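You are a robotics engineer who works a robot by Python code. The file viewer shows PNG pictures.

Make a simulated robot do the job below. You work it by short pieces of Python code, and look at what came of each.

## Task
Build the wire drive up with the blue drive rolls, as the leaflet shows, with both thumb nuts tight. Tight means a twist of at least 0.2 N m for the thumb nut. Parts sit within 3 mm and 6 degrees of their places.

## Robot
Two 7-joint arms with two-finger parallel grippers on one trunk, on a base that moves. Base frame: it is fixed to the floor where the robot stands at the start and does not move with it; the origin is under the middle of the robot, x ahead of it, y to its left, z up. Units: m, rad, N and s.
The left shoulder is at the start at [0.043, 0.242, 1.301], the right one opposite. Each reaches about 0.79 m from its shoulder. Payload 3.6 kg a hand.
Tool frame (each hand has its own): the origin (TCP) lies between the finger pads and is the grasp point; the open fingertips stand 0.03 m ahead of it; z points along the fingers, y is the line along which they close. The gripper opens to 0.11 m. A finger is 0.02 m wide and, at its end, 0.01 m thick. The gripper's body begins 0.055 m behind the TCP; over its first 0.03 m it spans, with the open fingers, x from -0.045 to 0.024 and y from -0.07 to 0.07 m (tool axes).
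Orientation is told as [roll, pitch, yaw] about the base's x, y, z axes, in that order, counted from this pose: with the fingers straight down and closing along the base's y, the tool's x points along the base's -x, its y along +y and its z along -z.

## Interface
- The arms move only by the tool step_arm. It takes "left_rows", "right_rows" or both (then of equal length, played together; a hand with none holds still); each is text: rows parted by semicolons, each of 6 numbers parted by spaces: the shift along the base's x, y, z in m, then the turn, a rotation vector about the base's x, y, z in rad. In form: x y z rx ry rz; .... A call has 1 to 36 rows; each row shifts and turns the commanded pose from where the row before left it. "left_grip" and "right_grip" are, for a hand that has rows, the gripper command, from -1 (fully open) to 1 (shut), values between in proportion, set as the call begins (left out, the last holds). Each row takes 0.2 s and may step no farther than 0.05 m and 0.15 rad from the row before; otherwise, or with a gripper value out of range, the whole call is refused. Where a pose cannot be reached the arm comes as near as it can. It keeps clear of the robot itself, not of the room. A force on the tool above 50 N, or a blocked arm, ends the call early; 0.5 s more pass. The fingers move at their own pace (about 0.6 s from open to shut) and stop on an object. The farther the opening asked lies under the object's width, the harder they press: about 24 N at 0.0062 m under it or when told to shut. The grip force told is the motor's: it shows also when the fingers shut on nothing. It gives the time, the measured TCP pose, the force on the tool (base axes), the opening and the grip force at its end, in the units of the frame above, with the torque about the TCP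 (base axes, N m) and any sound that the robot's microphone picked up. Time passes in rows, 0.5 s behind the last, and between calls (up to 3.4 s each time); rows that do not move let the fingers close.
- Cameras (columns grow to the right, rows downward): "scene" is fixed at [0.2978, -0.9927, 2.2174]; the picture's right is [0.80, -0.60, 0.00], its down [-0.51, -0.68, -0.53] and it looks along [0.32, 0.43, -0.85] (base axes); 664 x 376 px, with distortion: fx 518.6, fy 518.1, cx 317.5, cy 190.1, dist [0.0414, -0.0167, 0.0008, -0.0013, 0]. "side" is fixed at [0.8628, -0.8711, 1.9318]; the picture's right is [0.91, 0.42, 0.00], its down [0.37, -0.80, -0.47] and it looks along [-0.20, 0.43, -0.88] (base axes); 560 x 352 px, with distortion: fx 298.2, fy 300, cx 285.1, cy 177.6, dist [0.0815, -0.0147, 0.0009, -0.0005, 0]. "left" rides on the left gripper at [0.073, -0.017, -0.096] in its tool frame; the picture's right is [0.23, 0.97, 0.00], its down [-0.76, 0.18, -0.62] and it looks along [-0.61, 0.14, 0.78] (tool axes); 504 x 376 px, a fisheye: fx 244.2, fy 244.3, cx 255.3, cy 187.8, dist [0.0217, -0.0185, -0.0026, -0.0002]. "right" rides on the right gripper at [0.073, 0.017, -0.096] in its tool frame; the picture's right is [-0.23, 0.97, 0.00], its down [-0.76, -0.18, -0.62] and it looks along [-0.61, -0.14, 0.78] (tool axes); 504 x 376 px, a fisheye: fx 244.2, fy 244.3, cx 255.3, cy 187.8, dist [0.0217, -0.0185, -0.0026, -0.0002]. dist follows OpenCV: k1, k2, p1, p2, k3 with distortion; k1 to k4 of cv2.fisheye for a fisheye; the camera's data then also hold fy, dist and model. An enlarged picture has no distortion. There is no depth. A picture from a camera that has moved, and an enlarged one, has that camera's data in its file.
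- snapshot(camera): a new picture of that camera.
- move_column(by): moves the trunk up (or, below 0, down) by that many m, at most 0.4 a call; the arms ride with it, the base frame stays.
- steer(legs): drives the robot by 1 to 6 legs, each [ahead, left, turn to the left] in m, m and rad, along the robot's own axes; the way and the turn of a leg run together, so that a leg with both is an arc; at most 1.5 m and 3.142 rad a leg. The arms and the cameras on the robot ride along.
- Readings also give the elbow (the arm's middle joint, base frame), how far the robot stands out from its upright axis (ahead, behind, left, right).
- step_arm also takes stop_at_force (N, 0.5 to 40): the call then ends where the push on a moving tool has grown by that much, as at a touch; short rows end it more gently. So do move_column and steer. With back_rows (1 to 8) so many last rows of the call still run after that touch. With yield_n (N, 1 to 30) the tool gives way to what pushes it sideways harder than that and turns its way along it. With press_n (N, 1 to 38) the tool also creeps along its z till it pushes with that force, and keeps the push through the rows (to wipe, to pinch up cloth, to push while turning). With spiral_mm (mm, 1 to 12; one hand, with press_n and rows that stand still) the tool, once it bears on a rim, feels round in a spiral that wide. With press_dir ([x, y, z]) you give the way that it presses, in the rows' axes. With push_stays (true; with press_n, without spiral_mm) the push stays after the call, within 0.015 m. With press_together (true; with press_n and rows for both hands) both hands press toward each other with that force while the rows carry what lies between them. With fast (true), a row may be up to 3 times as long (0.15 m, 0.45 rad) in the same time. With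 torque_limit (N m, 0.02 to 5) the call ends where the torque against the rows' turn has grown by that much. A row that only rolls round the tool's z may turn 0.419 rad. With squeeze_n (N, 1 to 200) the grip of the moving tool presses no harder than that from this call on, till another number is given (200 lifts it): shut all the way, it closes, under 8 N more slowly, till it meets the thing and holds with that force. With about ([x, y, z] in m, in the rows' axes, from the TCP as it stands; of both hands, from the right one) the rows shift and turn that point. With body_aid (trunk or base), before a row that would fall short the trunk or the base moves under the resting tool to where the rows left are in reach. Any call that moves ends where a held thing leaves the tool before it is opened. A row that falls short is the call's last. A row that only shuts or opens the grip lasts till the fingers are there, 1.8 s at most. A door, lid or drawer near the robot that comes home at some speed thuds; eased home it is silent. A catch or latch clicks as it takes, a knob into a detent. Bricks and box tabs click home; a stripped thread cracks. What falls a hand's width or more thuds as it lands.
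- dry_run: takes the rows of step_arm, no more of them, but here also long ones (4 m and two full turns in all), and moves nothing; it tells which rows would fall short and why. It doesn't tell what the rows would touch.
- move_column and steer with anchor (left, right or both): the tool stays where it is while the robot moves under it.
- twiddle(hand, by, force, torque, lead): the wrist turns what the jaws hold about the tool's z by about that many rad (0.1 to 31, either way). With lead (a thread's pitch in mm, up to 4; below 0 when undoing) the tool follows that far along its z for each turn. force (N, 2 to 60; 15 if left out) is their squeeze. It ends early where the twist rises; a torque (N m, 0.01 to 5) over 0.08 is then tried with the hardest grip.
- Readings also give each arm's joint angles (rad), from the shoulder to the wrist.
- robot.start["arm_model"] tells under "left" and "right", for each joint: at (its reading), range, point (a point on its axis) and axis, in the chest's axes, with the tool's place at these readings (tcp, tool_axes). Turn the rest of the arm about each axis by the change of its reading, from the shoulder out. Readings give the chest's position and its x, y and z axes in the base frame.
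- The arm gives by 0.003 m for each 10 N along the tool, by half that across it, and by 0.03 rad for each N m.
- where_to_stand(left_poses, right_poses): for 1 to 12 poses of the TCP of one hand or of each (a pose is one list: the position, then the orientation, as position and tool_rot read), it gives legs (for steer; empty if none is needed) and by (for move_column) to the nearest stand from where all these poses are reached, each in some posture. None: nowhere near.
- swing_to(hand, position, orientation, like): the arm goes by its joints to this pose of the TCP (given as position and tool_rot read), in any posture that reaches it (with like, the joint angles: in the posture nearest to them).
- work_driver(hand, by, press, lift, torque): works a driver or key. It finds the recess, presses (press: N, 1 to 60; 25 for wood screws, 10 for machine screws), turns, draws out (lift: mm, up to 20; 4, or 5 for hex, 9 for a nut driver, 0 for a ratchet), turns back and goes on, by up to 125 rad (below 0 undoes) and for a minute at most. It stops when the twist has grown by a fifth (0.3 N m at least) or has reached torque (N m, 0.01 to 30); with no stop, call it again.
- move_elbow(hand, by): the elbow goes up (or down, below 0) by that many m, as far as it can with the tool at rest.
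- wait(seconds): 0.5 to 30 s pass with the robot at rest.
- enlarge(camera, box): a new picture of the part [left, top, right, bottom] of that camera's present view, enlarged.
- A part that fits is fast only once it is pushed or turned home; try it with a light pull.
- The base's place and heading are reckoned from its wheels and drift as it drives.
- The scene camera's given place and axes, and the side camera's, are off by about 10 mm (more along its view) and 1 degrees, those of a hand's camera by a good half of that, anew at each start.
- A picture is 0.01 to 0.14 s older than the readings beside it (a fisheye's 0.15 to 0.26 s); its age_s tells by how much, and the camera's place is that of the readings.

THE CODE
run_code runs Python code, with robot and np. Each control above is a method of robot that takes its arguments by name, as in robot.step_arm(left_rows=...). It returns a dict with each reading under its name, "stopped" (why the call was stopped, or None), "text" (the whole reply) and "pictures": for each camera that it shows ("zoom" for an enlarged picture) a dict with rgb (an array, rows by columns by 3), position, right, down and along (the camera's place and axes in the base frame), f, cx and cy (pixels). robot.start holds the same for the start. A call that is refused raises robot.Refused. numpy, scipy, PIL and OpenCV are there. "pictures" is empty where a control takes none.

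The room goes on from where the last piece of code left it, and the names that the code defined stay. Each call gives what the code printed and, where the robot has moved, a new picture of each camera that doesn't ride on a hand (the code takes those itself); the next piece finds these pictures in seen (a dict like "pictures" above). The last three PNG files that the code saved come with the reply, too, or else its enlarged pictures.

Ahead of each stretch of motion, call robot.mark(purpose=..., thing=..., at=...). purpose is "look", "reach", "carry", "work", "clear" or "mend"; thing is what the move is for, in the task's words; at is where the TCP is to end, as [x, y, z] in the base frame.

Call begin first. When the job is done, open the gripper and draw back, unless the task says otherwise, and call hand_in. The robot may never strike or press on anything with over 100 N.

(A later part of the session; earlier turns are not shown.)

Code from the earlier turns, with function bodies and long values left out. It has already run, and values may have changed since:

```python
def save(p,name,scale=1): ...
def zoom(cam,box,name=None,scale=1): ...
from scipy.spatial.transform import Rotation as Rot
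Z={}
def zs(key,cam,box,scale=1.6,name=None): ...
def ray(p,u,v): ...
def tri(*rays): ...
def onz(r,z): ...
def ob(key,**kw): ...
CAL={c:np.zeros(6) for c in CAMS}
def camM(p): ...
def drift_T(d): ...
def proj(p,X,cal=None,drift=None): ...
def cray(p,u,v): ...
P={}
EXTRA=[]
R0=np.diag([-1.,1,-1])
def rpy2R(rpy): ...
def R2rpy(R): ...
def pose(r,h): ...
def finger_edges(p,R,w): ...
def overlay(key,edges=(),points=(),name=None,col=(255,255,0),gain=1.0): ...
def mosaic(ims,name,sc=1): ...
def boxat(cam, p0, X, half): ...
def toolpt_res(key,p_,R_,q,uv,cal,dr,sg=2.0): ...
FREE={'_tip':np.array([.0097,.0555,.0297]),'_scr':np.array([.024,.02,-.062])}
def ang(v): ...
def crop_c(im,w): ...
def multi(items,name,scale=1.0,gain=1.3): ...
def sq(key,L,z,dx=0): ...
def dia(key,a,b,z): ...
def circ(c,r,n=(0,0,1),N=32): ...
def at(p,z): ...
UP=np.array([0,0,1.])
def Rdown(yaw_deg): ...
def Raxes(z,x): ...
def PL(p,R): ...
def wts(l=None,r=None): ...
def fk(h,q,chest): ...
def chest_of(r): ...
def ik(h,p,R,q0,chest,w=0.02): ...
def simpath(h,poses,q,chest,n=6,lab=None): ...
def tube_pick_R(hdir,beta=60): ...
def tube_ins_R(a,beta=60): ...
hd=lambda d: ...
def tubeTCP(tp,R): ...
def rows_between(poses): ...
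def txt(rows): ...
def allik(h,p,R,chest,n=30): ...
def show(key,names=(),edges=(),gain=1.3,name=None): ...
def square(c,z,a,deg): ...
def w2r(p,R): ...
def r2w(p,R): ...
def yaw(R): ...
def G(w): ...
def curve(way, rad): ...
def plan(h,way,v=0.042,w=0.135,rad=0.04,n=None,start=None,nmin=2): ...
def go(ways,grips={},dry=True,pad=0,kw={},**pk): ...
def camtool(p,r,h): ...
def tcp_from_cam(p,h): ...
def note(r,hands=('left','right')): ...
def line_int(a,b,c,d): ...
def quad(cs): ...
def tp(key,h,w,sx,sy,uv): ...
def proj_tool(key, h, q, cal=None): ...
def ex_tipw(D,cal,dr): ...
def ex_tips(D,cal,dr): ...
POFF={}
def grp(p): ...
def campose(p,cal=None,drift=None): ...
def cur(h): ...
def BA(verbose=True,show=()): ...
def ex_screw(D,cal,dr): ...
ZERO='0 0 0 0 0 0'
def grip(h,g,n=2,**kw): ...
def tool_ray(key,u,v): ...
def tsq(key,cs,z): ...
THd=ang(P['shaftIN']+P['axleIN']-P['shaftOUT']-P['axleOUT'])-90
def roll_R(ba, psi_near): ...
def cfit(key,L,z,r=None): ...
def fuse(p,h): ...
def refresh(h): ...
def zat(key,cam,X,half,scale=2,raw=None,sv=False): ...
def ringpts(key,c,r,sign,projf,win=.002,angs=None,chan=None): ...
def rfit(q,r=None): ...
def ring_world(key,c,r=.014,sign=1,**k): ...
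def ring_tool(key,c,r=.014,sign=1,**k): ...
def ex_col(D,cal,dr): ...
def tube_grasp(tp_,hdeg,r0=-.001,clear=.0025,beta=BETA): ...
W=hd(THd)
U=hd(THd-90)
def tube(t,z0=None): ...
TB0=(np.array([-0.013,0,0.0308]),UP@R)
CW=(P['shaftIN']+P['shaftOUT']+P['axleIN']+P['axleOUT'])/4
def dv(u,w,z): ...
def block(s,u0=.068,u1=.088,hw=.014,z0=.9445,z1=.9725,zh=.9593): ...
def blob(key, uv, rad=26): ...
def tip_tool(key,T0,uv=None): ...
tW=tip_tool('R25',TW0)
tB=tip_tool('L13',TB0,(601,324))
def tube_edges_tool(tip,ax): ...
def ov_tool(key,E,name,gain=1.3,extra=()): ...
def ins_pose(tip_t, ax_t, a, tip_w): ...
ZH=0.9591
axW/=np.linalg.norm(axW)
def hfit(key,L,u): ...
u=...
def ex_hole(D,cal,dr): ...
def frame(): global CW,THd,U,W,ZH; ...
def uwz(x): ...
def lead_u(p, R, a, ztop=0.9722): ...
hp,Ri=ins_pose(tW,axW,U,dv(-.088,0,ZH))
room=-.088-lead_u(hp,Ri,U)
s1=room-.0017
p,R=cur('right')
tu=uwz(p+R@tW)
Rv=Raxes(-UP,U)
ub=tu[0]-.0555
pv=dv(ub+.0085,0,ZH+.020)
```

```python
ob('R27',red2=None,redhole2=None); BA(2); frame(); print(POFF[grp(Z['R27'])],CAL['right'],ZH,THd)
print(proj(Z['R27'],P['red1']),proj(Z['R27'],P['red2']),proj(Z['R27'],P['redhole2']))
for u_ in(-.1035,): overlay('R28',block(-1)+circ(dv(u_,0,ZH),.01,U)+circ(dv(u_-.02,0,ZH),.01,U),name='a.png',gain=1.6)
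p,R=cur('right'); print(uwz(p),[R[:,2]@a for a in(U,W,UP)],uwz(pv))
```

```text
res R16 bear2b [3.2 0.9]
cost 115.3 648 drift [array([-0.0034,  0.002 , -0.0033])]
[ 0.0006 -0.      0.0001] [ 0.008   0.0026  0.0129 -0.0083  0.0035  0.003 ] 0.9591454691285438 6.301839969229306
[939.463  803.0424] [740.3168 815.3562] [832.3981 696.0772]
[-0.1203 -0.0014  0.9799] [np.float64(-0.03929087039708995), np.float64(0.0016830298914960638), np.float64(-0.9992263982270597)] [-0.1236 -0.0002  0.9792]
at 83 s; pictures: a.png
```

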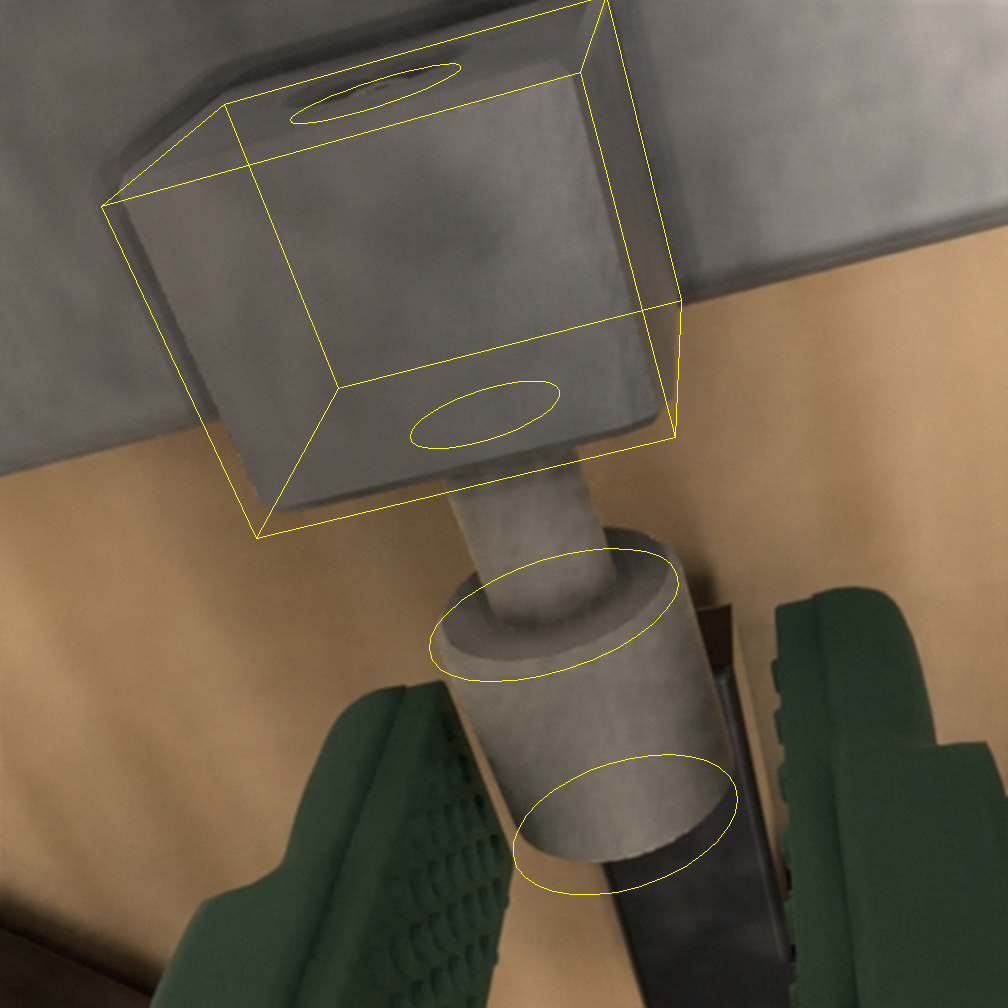

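```python
Rv2=tube_ins_R(U,82); pv2=dv(-.1132,0,ZH+.020)
go({'right':[(pv2,Rv2)]},v=.01,w=.1,start=(pv,Rv))
zat('R29','right',dv(-.1,0,.96),70); show('R29',[],block(-1)+circ(dv(-.1025,0,ZH),.01,U)+circ(dv(-.1225,0,ZH),.01,U),gain=1.6)
print(uwz(cur('right')[0]))
```

```text
t 84.1 stopped: None
  right [0.7056, -0.2053, 0.9793] [-0.005, -0.181, 1.681] [-0.2, -0.1, -0.8] [0.02, -0.01, 0.01] 0.0276 0.1 [1.278, -0.257, -1.503, 0.93, -2.328, 1.585, 2.164]
  + right joints allow a turn about the tool's z of [1.047, -5.236]
   right rows 2 err mm [-0.4 -2.5  0.2] deg [ 2.34 -0.05 -0.19]
R29 {}
[-0.1108 -0.0007  0.9793]
at 84 s; pictures: scene, side, R29.png
```

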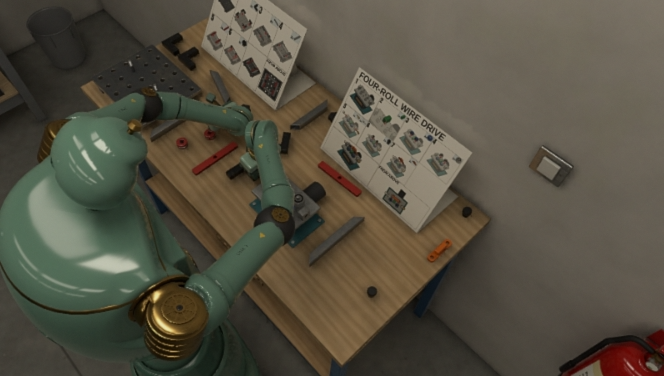

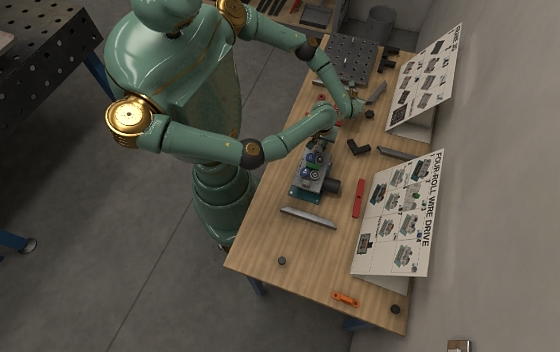

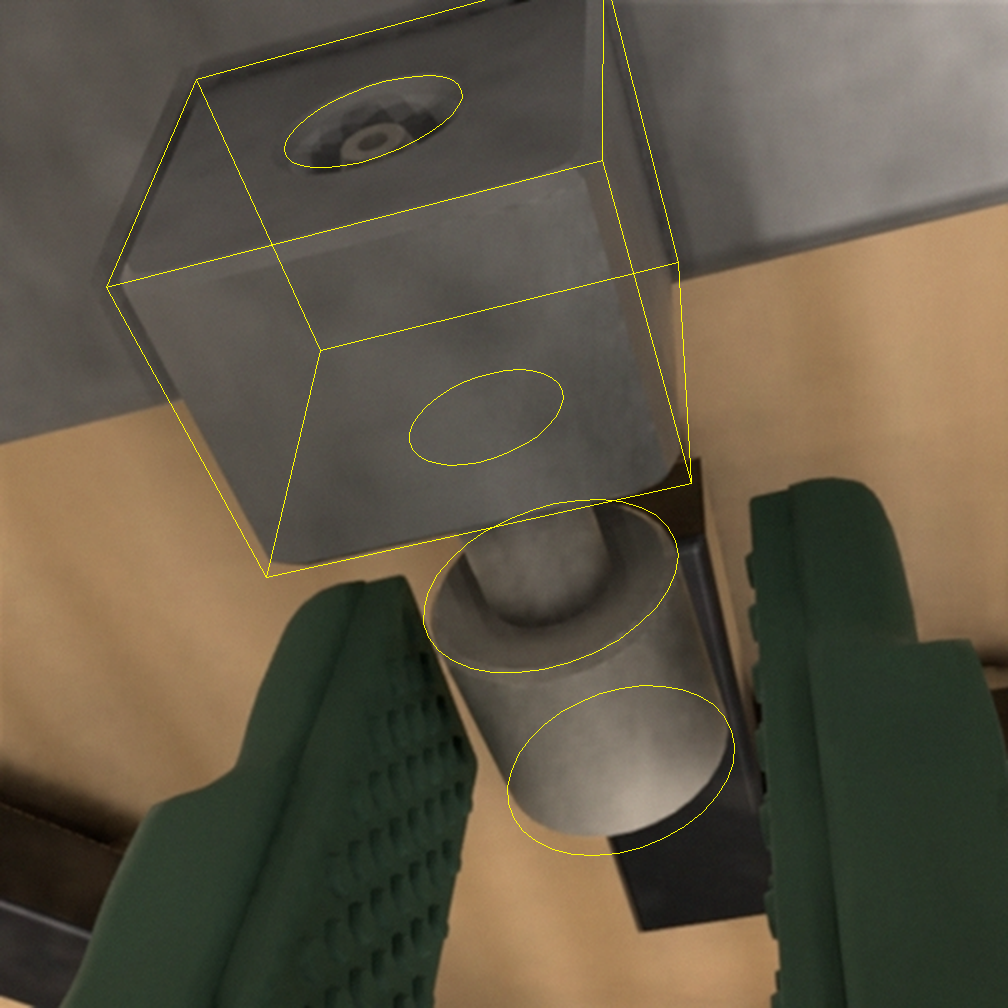

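```python
p,R=cur('right')
go({'right':[(p-U*.0027+W*.0005,R)]},n=1,dry=False)
grip('right',1,1)
p,R=cur('right'); print(uwz(p))
go({'right':[(p+U*.021+UP*.0004,R)]},v=.004,kw=dict(stop_at_force=12))
print(uwz(cur('right')[0]))
zat('R30','right',dv(-.082,0,.96),80); show('R30',[],block(-1)+circ(dv(-.088,0,ZH),.01,U)+circ(dv(-.108,0,ZH),.01,U)+circ(dv(-.053,0,ZH),.002,U),gain=1.6)
```

```text
t 84.5 stopped: None
  right [0.7048, -0.2035, 0.9788] [-0.004, -0.181, 1.681] [0.3, 0.1, -0.1] [0.02, 0.0, 0.01] 0.0276 0.1 [1.279, -0.265, -1.503, 0.918, -2.327, 1.585, 2.162]
  + right joints allow a turn about the tool's z of [1.047, -5.236]
   right rows 1 err mm [-0.5 -1.4 -0.4] deg [-0.02  0.04  0.02]
t 85.1 stopped: None
  right [0.7034, -0.2022, 0.9793] [-0.004, -0.179, 1.681] [-0.7, 0.1, 0.3] [-0.01, -0.03, 0.03] 0.0186 24.2 [1.279, -0.271, -1.503, 0.909, -2.327, 1.585, 2.157]
  + left_mean force [0.02, -0.16, 0.14]
  + right_mean force [0.31, -0.23, 0.47]
  + right joints allow a turn about the tool's z of [1.047, -5.236]
[-0.1135 -0.0008  0.9792]
t 87.3 stopped: stopped in row 8 (right hand): the force on the tool changed by as much as was asked; the commanded pose now lies on the row's line, as far along as the tool got
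  right [0.7062, -0.2168, 0.9797] [-0.004, -0.192, 1.685] [1.0, 2.0, 1.1] [0.11, -0.04, 0.01] 0.0185 23.9 [1.278, -0.202, -1.499, 0.997, -2.323, 1.585, 2.169]
  + right joints allow a turn about the tool's z of [1.047, -5.236]
  + stopped in row 8 (right hand) the force on the tool changed by as much as was asked; the commanded pose now lies on the row's line, as far along as the tool got
   right rows 8 err mm [-0.5  6.2  0.3] deg [0.47 0.06 0.15]
[-0.0987 -0.0006  0.9799]
R30 {}
at 87 s; pictures: scene, side, R30.png
```

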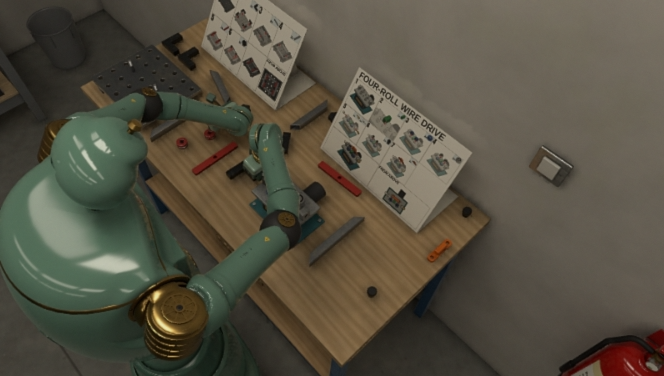

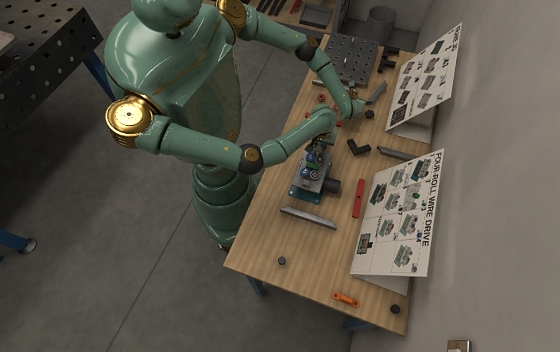

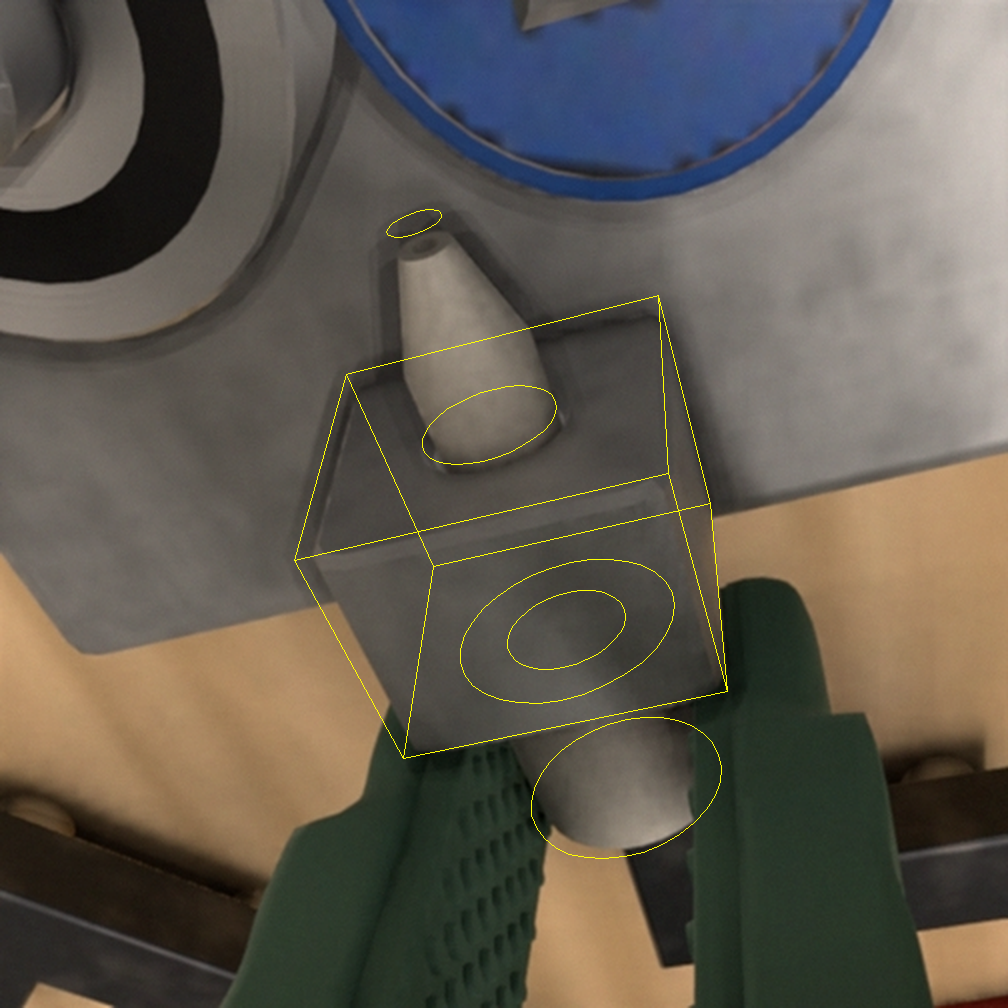

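```python
Ur=w2r(np.zeros(3),np.eye(3))[1]@U
r=note(robot.step_arm(right_rows='; '.join([ZERO]*4),press_n=18,press_dir=[float(v) for v in Ur]),hands=['right']); print(uwz(cur('right')[0]))
zat('R31','right',dv(-.082,0,.96),80); show('R31',[],block(-1)+circ(dv(-.088,0,ZH),.01,U)+circ(dv(-.108,0,ZH),.01,U)+circ(dv(-.053,0,ZH),.002,U),gain=1.6)
```

```text
t 88.3 stopped: None
  right [0.706, -0.2171, 0.9798] [-0.009, -0.196, 1.693] [3.6, 17.0, -0.2] [0.54, -0.04, 0.01] 0.0185 24.2 [1.276, -0.187, -1.497, 1.023, -2.325, 1.58, 2.176]
  + left_mean force [0.1, -0.49, 2.14]
  + right_mean force [2.88, 13.1, 0.12]
  + right joints allow a turn about the tool's z of [1.047, -5.236]
[-0.0985 -0.0008  0.9797]
R31 {}
at 88 s; pictures: scene, side, R31.png
```

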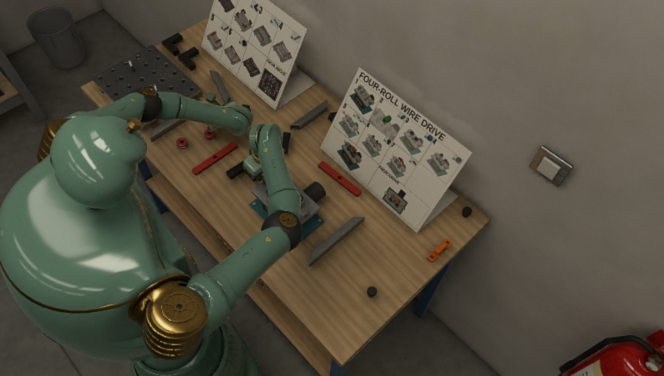

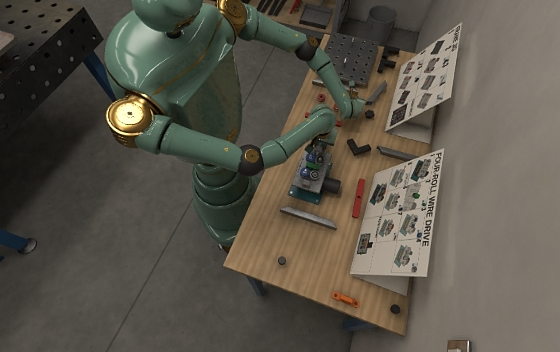

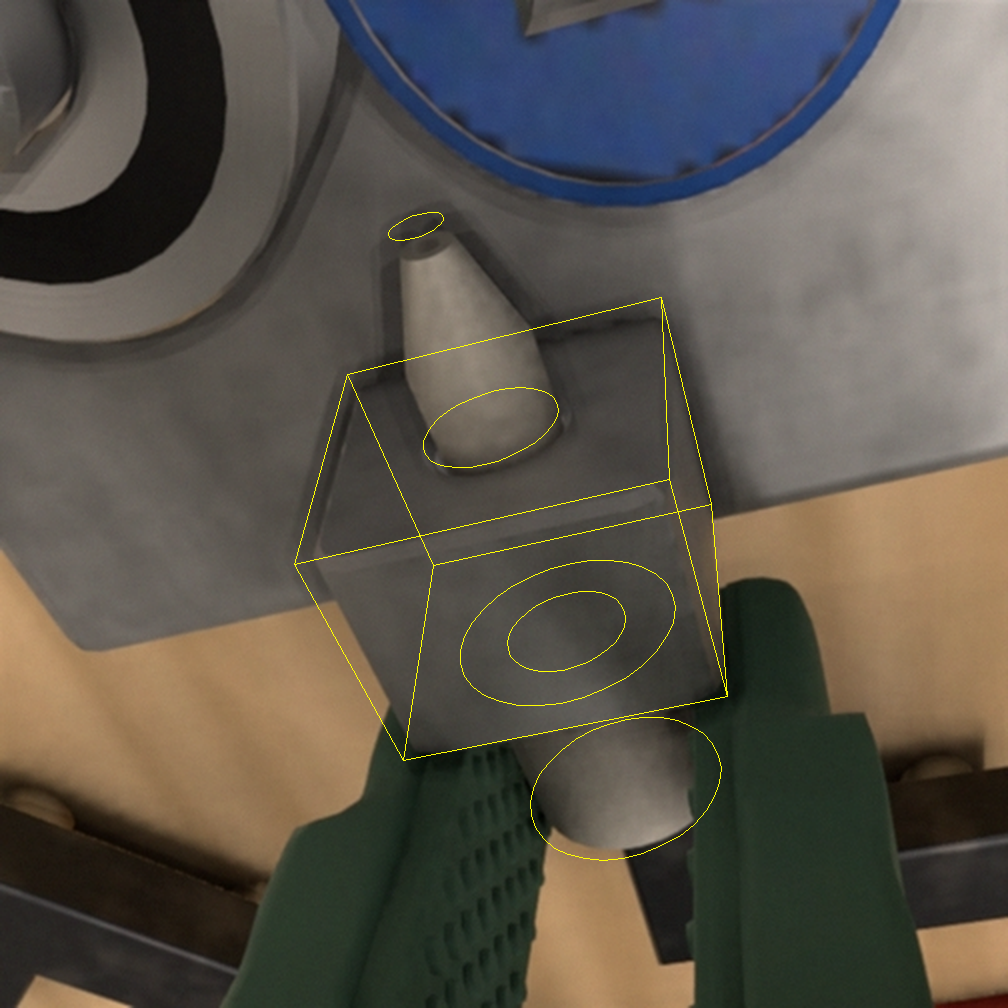

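```python
def shift(h,d,n=2,pad=2,**kw):
    dr=w2r(np.zeros(3),np.eye(3))[1]@np.asarray(d,float)
    r=note(robot.step_arm(**{h+'_rows':txt([np.r_[dr/n,0,0,0]]*n+[np.zeros(6)]*pad)},**kw),hands=[h]); print('  uwz',uwz(cur(h)[0])); return r
shift('right',-U*.004)
zat('R32','right',dv(-.082,0,.96),80); show('R32',[],block(-1)+circ(dv(-.088,0,ZH),.01,U)+circ(dv(-.108,0,ZH),.01,U)+circ(dv(-.053,0,ZH),.002,U),gain=1.6)
```

```text
t 89.2 stopped: None
  right [0.706, -0.2171, 0.9799] [-0.014, -0.197, 1.688] [2.6, 11.1, -0.8] [0.32, -0.02, 0.02] 0.0185 23.6 [1.276, -0.188, -1.499, 1.023, -2.33, 1.576, 2.185]
  + left_mean force [-0.37, 0.52, 1.74]
  + right_mean force [3.27, 10.67, -0.18]
  + right joints allow a turn about the tool's z of [1.047, -5.236]
  uwz [-0.0975 -0.001   0.98  ]
R32 {}
at 89 s; pictures: scene, side, R32.png
```

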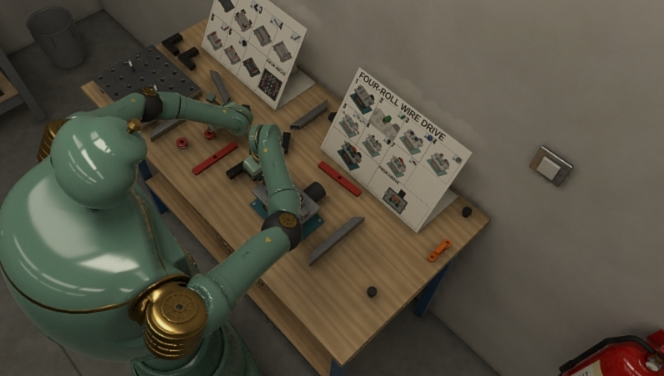

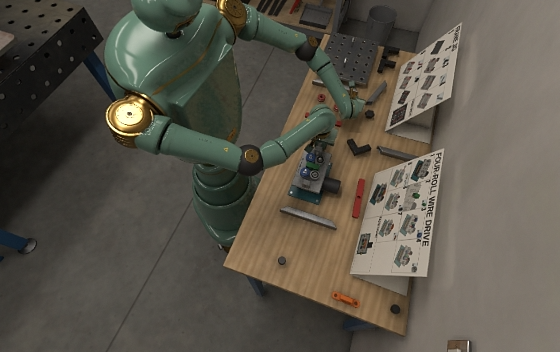

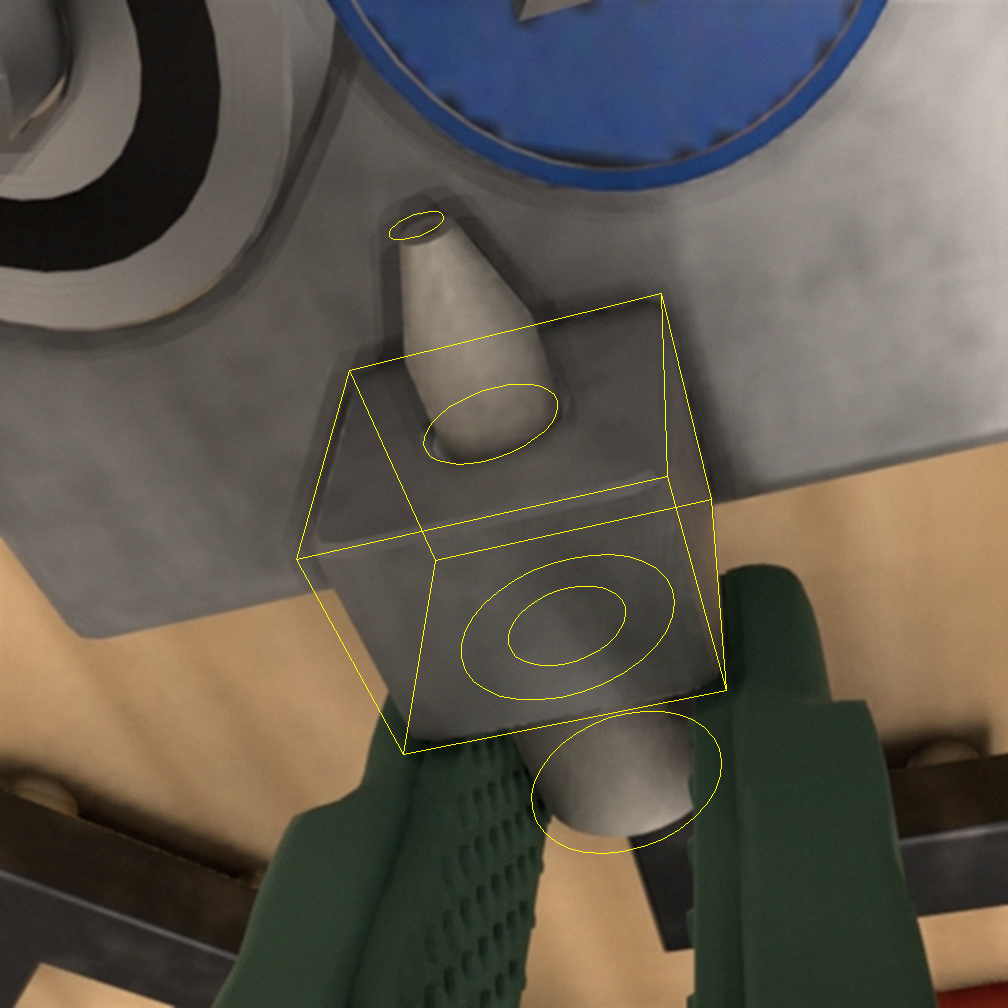

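```python
shift('right',-U*.0085,n=3)
zat('R33','right',dv(-.082,0,.96),80); show('R33',[],block(-1)+circ(dv(-.088,0,ZH),.01,U)+circ(dv(-.108,0,ZH),.01,U)+circ(dv(-.053,0,ZH),.002,U),gain=1.6)
```

```text
t 90.4 stopped: None
  right [0.7066, -0.2176, 0.9798] [0.0, -0.179, 1.68] [-0.1, -6.1, 1.0] [-0.04, 0.01, -0.03] 0.0185 24.3 [1.281, -0.218, -1.504, 0.974, -2.323, 1.592, 2.171]
  + left_mean force [-0.06, -0.2, -0.06]
  + right_mean force [0.0, -6.81, 1.63]
  + right joints allow a turn about the tool's z of [1.047, -5.236]
  uwz [-0.0985 -0.0003  0.98  ]
R33 {}
at 90 s; pictures: scene, side, R33.png
```

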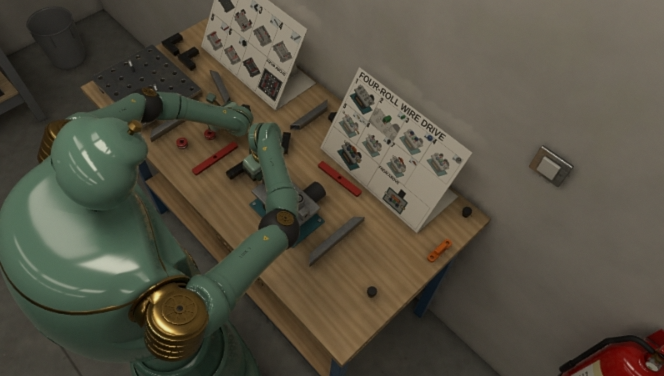

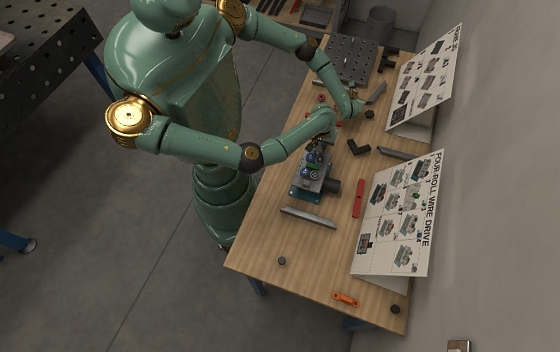

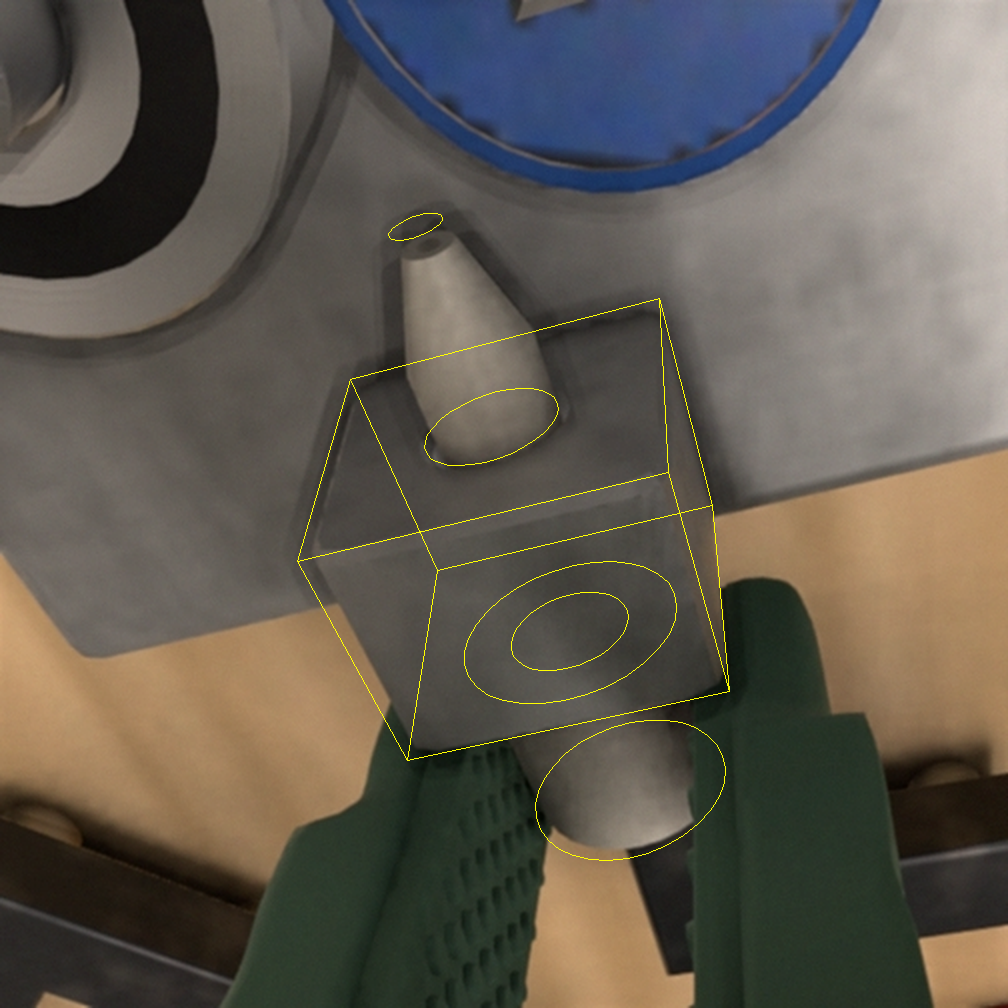

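```python
robot.mark(purpose='clear',thing='white inlet guide',at=[float(v) for v in w2r(dv(-.1,0,1.05),R0)[0]])
grip('right',G(.046),1)
axB=np.array([TB0[1][0],0,TB0[1][2]]); axB/=np.linalg.norm(axB)
hpB,RiB=ins_pose(tB,axB,-U,dv(.097,0,ZH+.001))
q0,Q_=cur('left'); Rm=Rot.from_rotvec(Rot.from_matrix(RiB@Q_.T).as_rotvec()*.6).as_matrix()@Q_
p0,R_=cur('right'); RN=Rdown(-200)
ways={'left':[(at(q0,.99)+[0,-.01,0],Q_),(np.array([.72,-.10,1.075]),Rm),(at(hpB,1.075),RiB),(hpB,RiB)],
      'right':[(at(p0,1.06),R_),(np.array([.745,-.56,1.06]),Rdown(-215)),(at(P['nut1'],1.0),RN),(at(P['nut1'],.945),RN)]}
# check the gap between the hands along the way
n=max(len(plan(h,ways[h],v=.035,rad=.05)) for h in ways); tr={h:cur(h)[0]+np.cumsum([r[:3] for r in plan(h,ways[h],v=.035,rad=.05,n=n)],0) for h in ways}
print(n,np.round(np.linalg.norm(tr['left']-tr['right'],axis=1),2))
robot.mark(purpose='carry',thing='brass outlet guide',at=[float(v) for v in w2r(hpB-U*.04,R0)[0]])
go(ways,v=.035,rad=.05,dry='only')
```

```text
t 91.8 stopped: None
  right [0.7063, -0.2171, 0.9797] [0.001, -0.181, 1.68] [-0.2, 0.1, -0.1] [-0.02, 0.02, 0.0] 0.0457 0.0 [1.281, -0.216, -1.504, 0.977, -2.321, 1.592, 2.171]
  + left_mean force [0.14, 0.03, 0.03]
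  + right_mean force [-0.61, 0.1, 0.22]
  + right joints allow a turn about the tool's z of [1.047, -5.236]
24 [0.36 0.36 0.36 0.35 0.35 0.34 0.33 0.33 0.32 0.31 0.31 0.3  0.29 0.28 0.28 0.27 0.26 0.25 0.24 0.23 0.23 0.23 0.23 0.23]
DRY 24 every row is in reach
at 92 s; pictures: scene, side
```

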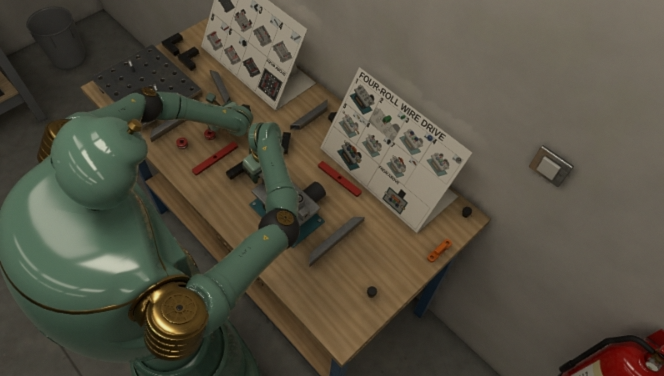

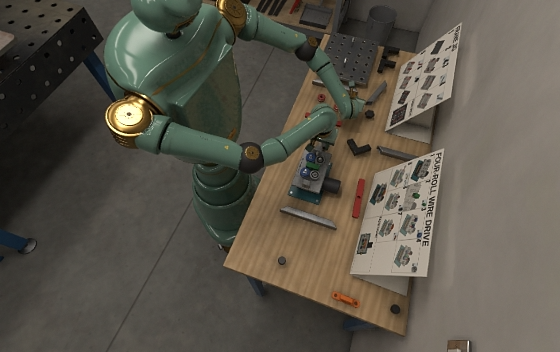

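```python
go(ways,v=.035,rad=.05)
p,R=cur('left')
zat('L14','left',dv(.068,0,ZH),36); overlay('L14',circ(dv(.068,0,ZH),.006,U),gain=2.4,name='a.png')
zat('L14b','left',p+R@(tB-axB*.028),42); ov_tool('L14b',tube_edges_tool(tB,axB),'b.png',1.8)
zat('L14c','left',(P['shaftOUT']+P['axleOUT'])/2,(110,60)); show('L14c',['shaftOUT','axleOUT'],gain=1.5)
```

```text
t 97.2 stopped: None
  left [0.7313, -0.4392, 0.9805] [-0.005, -0.563, -1.458] [-0.3, -0.2, -0.8] [-0.01, 0.0, 0.04] 0.0187 23.5 [0.904, 0.094, -1.005, 1.367, 1.459, -1.524, -0.061]
  right [0.7582, -0.6607, 0.9465] [-0.006, -0.005, 2.804] [0.0, 0.1, -0.6] [0.0, 0.01, -0.01] 0.0457 0.0 [1.405, 0.792, -1.752, 1.424, -2.089, 1.426, 0.593]
  + left joints allow a turn about the tool's z of [2.967, -3.142]
  + right joints allow a turn about the tool's z of [2.793, -3.665]
   left rows 24 err mm [-0.5 -0.3  1.1] deg [-0.03  0.3  -0.19]
   right rows 24 err mm [-0.9  2.8  1.3] deg [0.42 0.05 0.45]
L14c {'shaftOUT': (25, 469), 'axleOUT': (482, 626)}
at 97 s; pictures: scene, side, a.png, b.png, L14c.png
```

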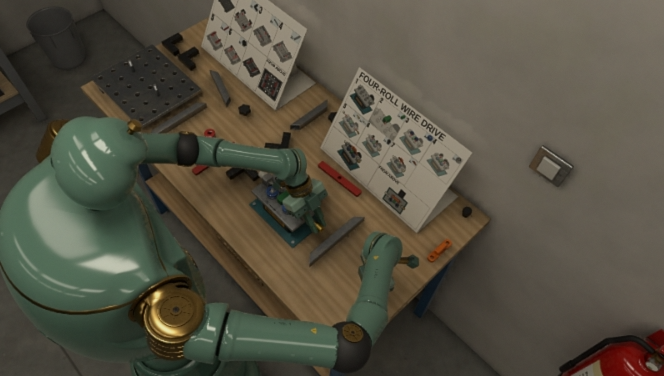

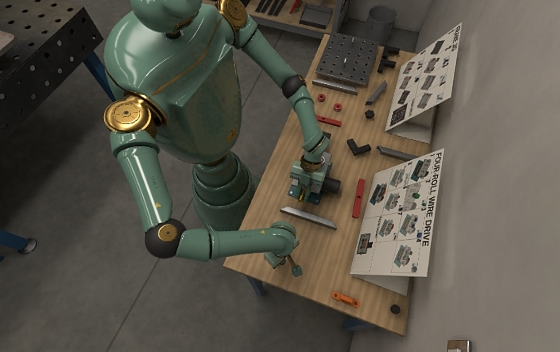

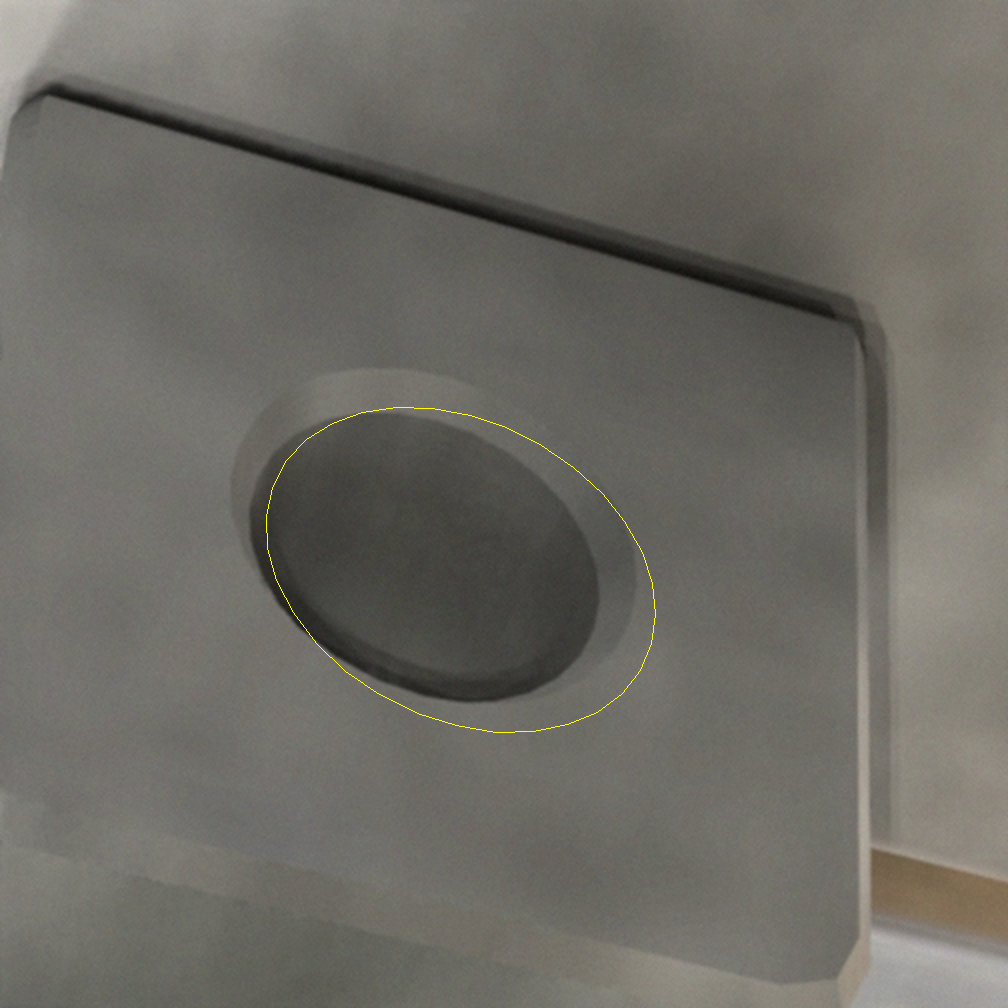

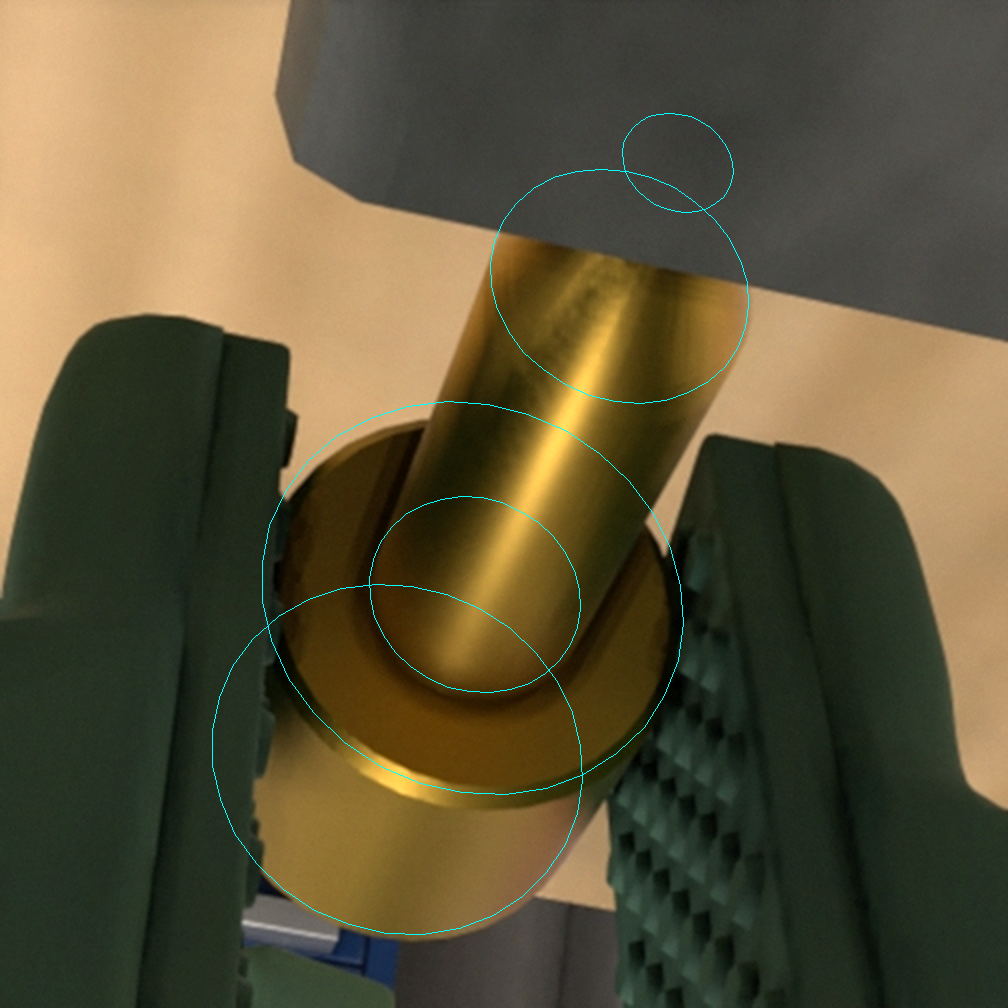

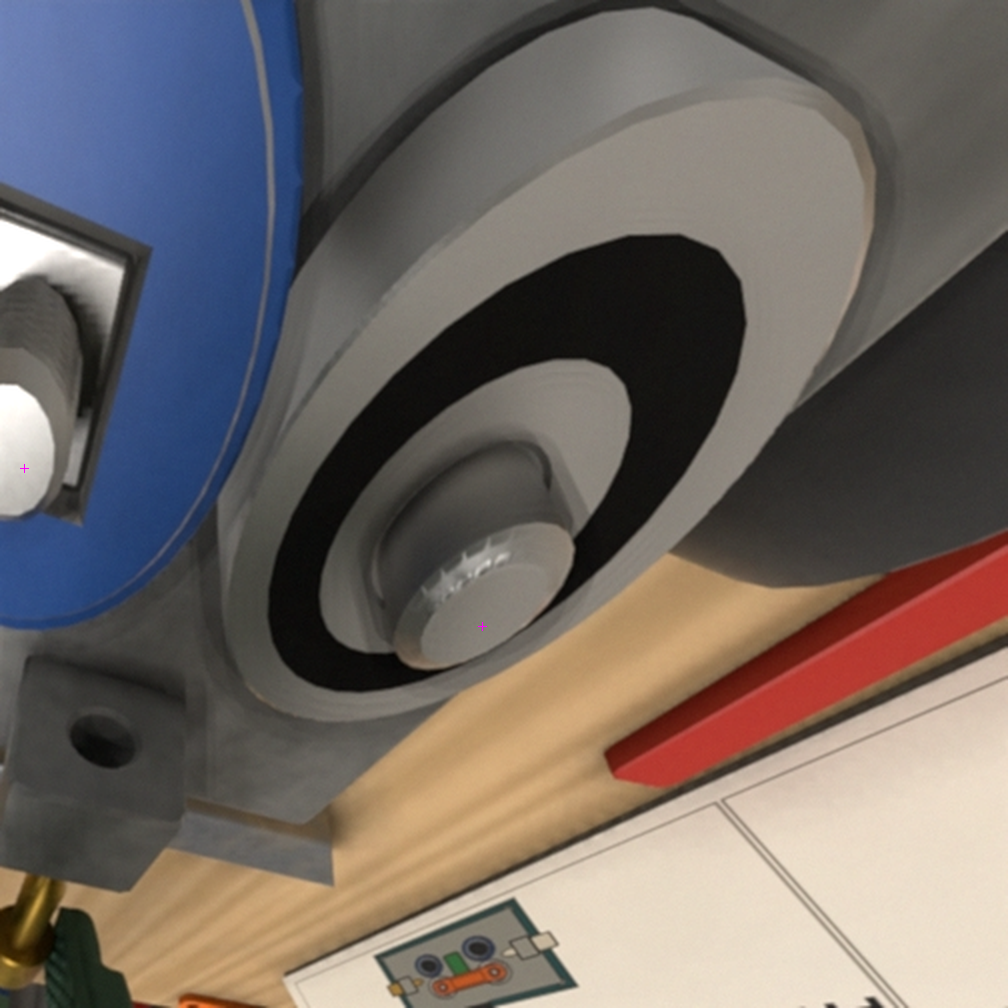

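```python
u=hfit('L14',[(232,490),(255,420),(320,376),(390,368),(480,386),(570,445),(625,520),(634,590),(590,665),(530,696),(460,700),(350,665),(270,590)],.068)
ob('L14',holeOUTin=u); ob('L14c',axleOUT=(483,615))
zat('L14d','left',P['shaftOUT'],22); 
ob('L14d',shaftOUT=None)
BA(2); frame(); print(POFF[grp(Z['L14'])]); show('L14d',['shaftOUT'])
p,R=cur('left'); print('tip',uwz(p+R@tB),'axis',[round((R@axB)@a,4) for a in(U,W,UP)])
```

```text
L14 bore w,z [-0.0009  0.958 ] r 6.21 e 0.03
  res R16 bear2b [3.2 0.9]
cost 117.1 655 drift [array([-0.0034,  0.002 , -0.0033])]
[ 0.001  -0.0005  0.0001]
L14d {'shaftOUT': (416, -359)}
tip [0.0978 0.0004 0.9614] axis [np.float64(-1.0), np.float64(0.0032), np.float64(0.0)]
at 97 s; pictures: L14d.png
```

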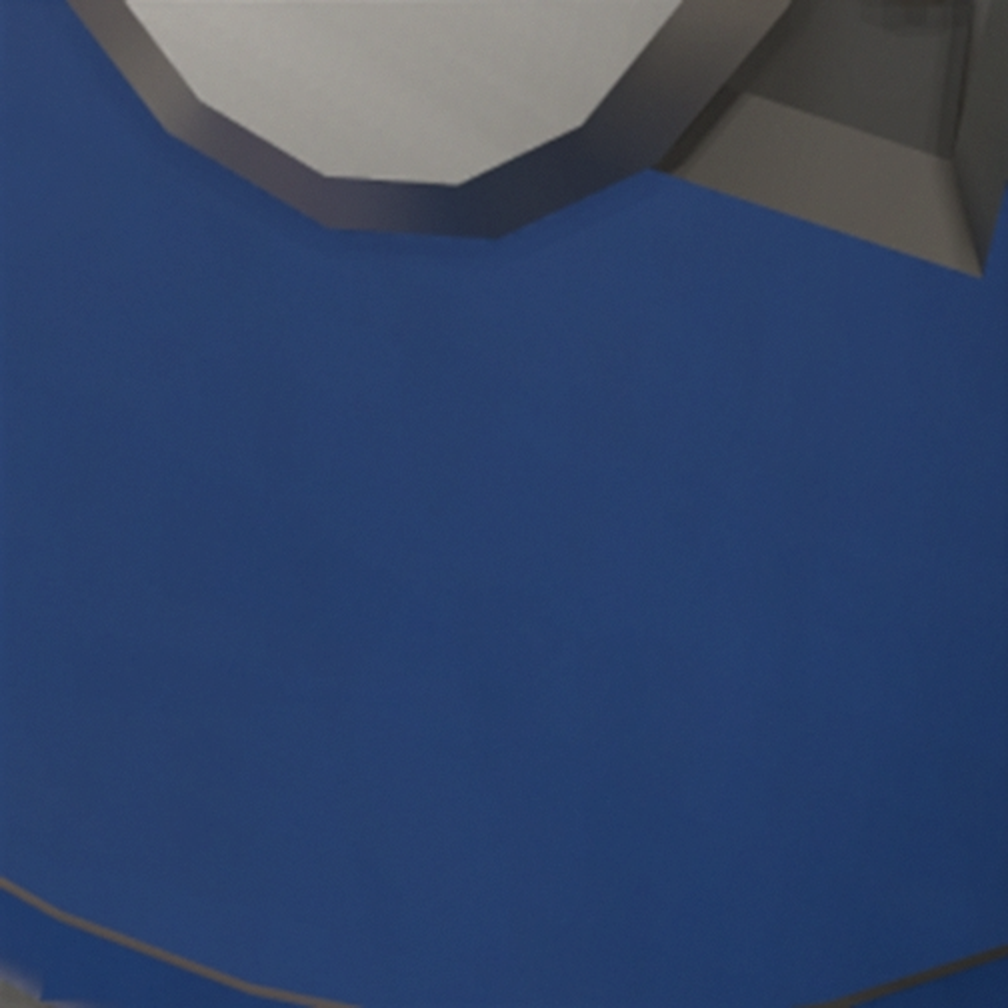

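```python
hpB,RiB=ins_pose(tB,axB,-U,dv(.088,0,ZH-.0003)); room=-.088-lead_u(hpB,RiB,-U); print('room',room)
s1=room-.0015
robot.mark(purpose='work',thing='brass outlet guide',at=[float(v) for v in w2r(hpB-U*.035,R0)[0]])
go({'left':[(hpB+U*.005,RiB),(hpB-U*s1,RiB)]},v=.005,rad=.002,kw=dict(stop_at_force=8))
p,R=cur('left'); print('tip',uwz(p+R@tB))
zat('L15','left',dv(.085,0,.96),100); ov_tool('L15',tube_edges_tool(tB,axB),'a.png',1.8,block(1))
```

```text
room 0.019355201258789895
t 99.2 stopped: None
  left [0.7279, -0.4118, 0.9769] [0.004, -0.567, -1.456] [0.5, -1.9, -0.8] [-0.04, -0.04, -0.06] 0.0187 23.7 [0.874, 0.176, -0.995, 1.456, 1.475, -1.529, -0.061]
  + left joints allow a turn about the tool's z of [2.967, -3.142]
   left rows 8 err mm [-0.8 -0.7 -0.6] deg [-0.26 -0.14  0.11]
tip [ 0.0708 -0.0009  0.958 ]
at 99 s; pictures: scene, side, a.png
```

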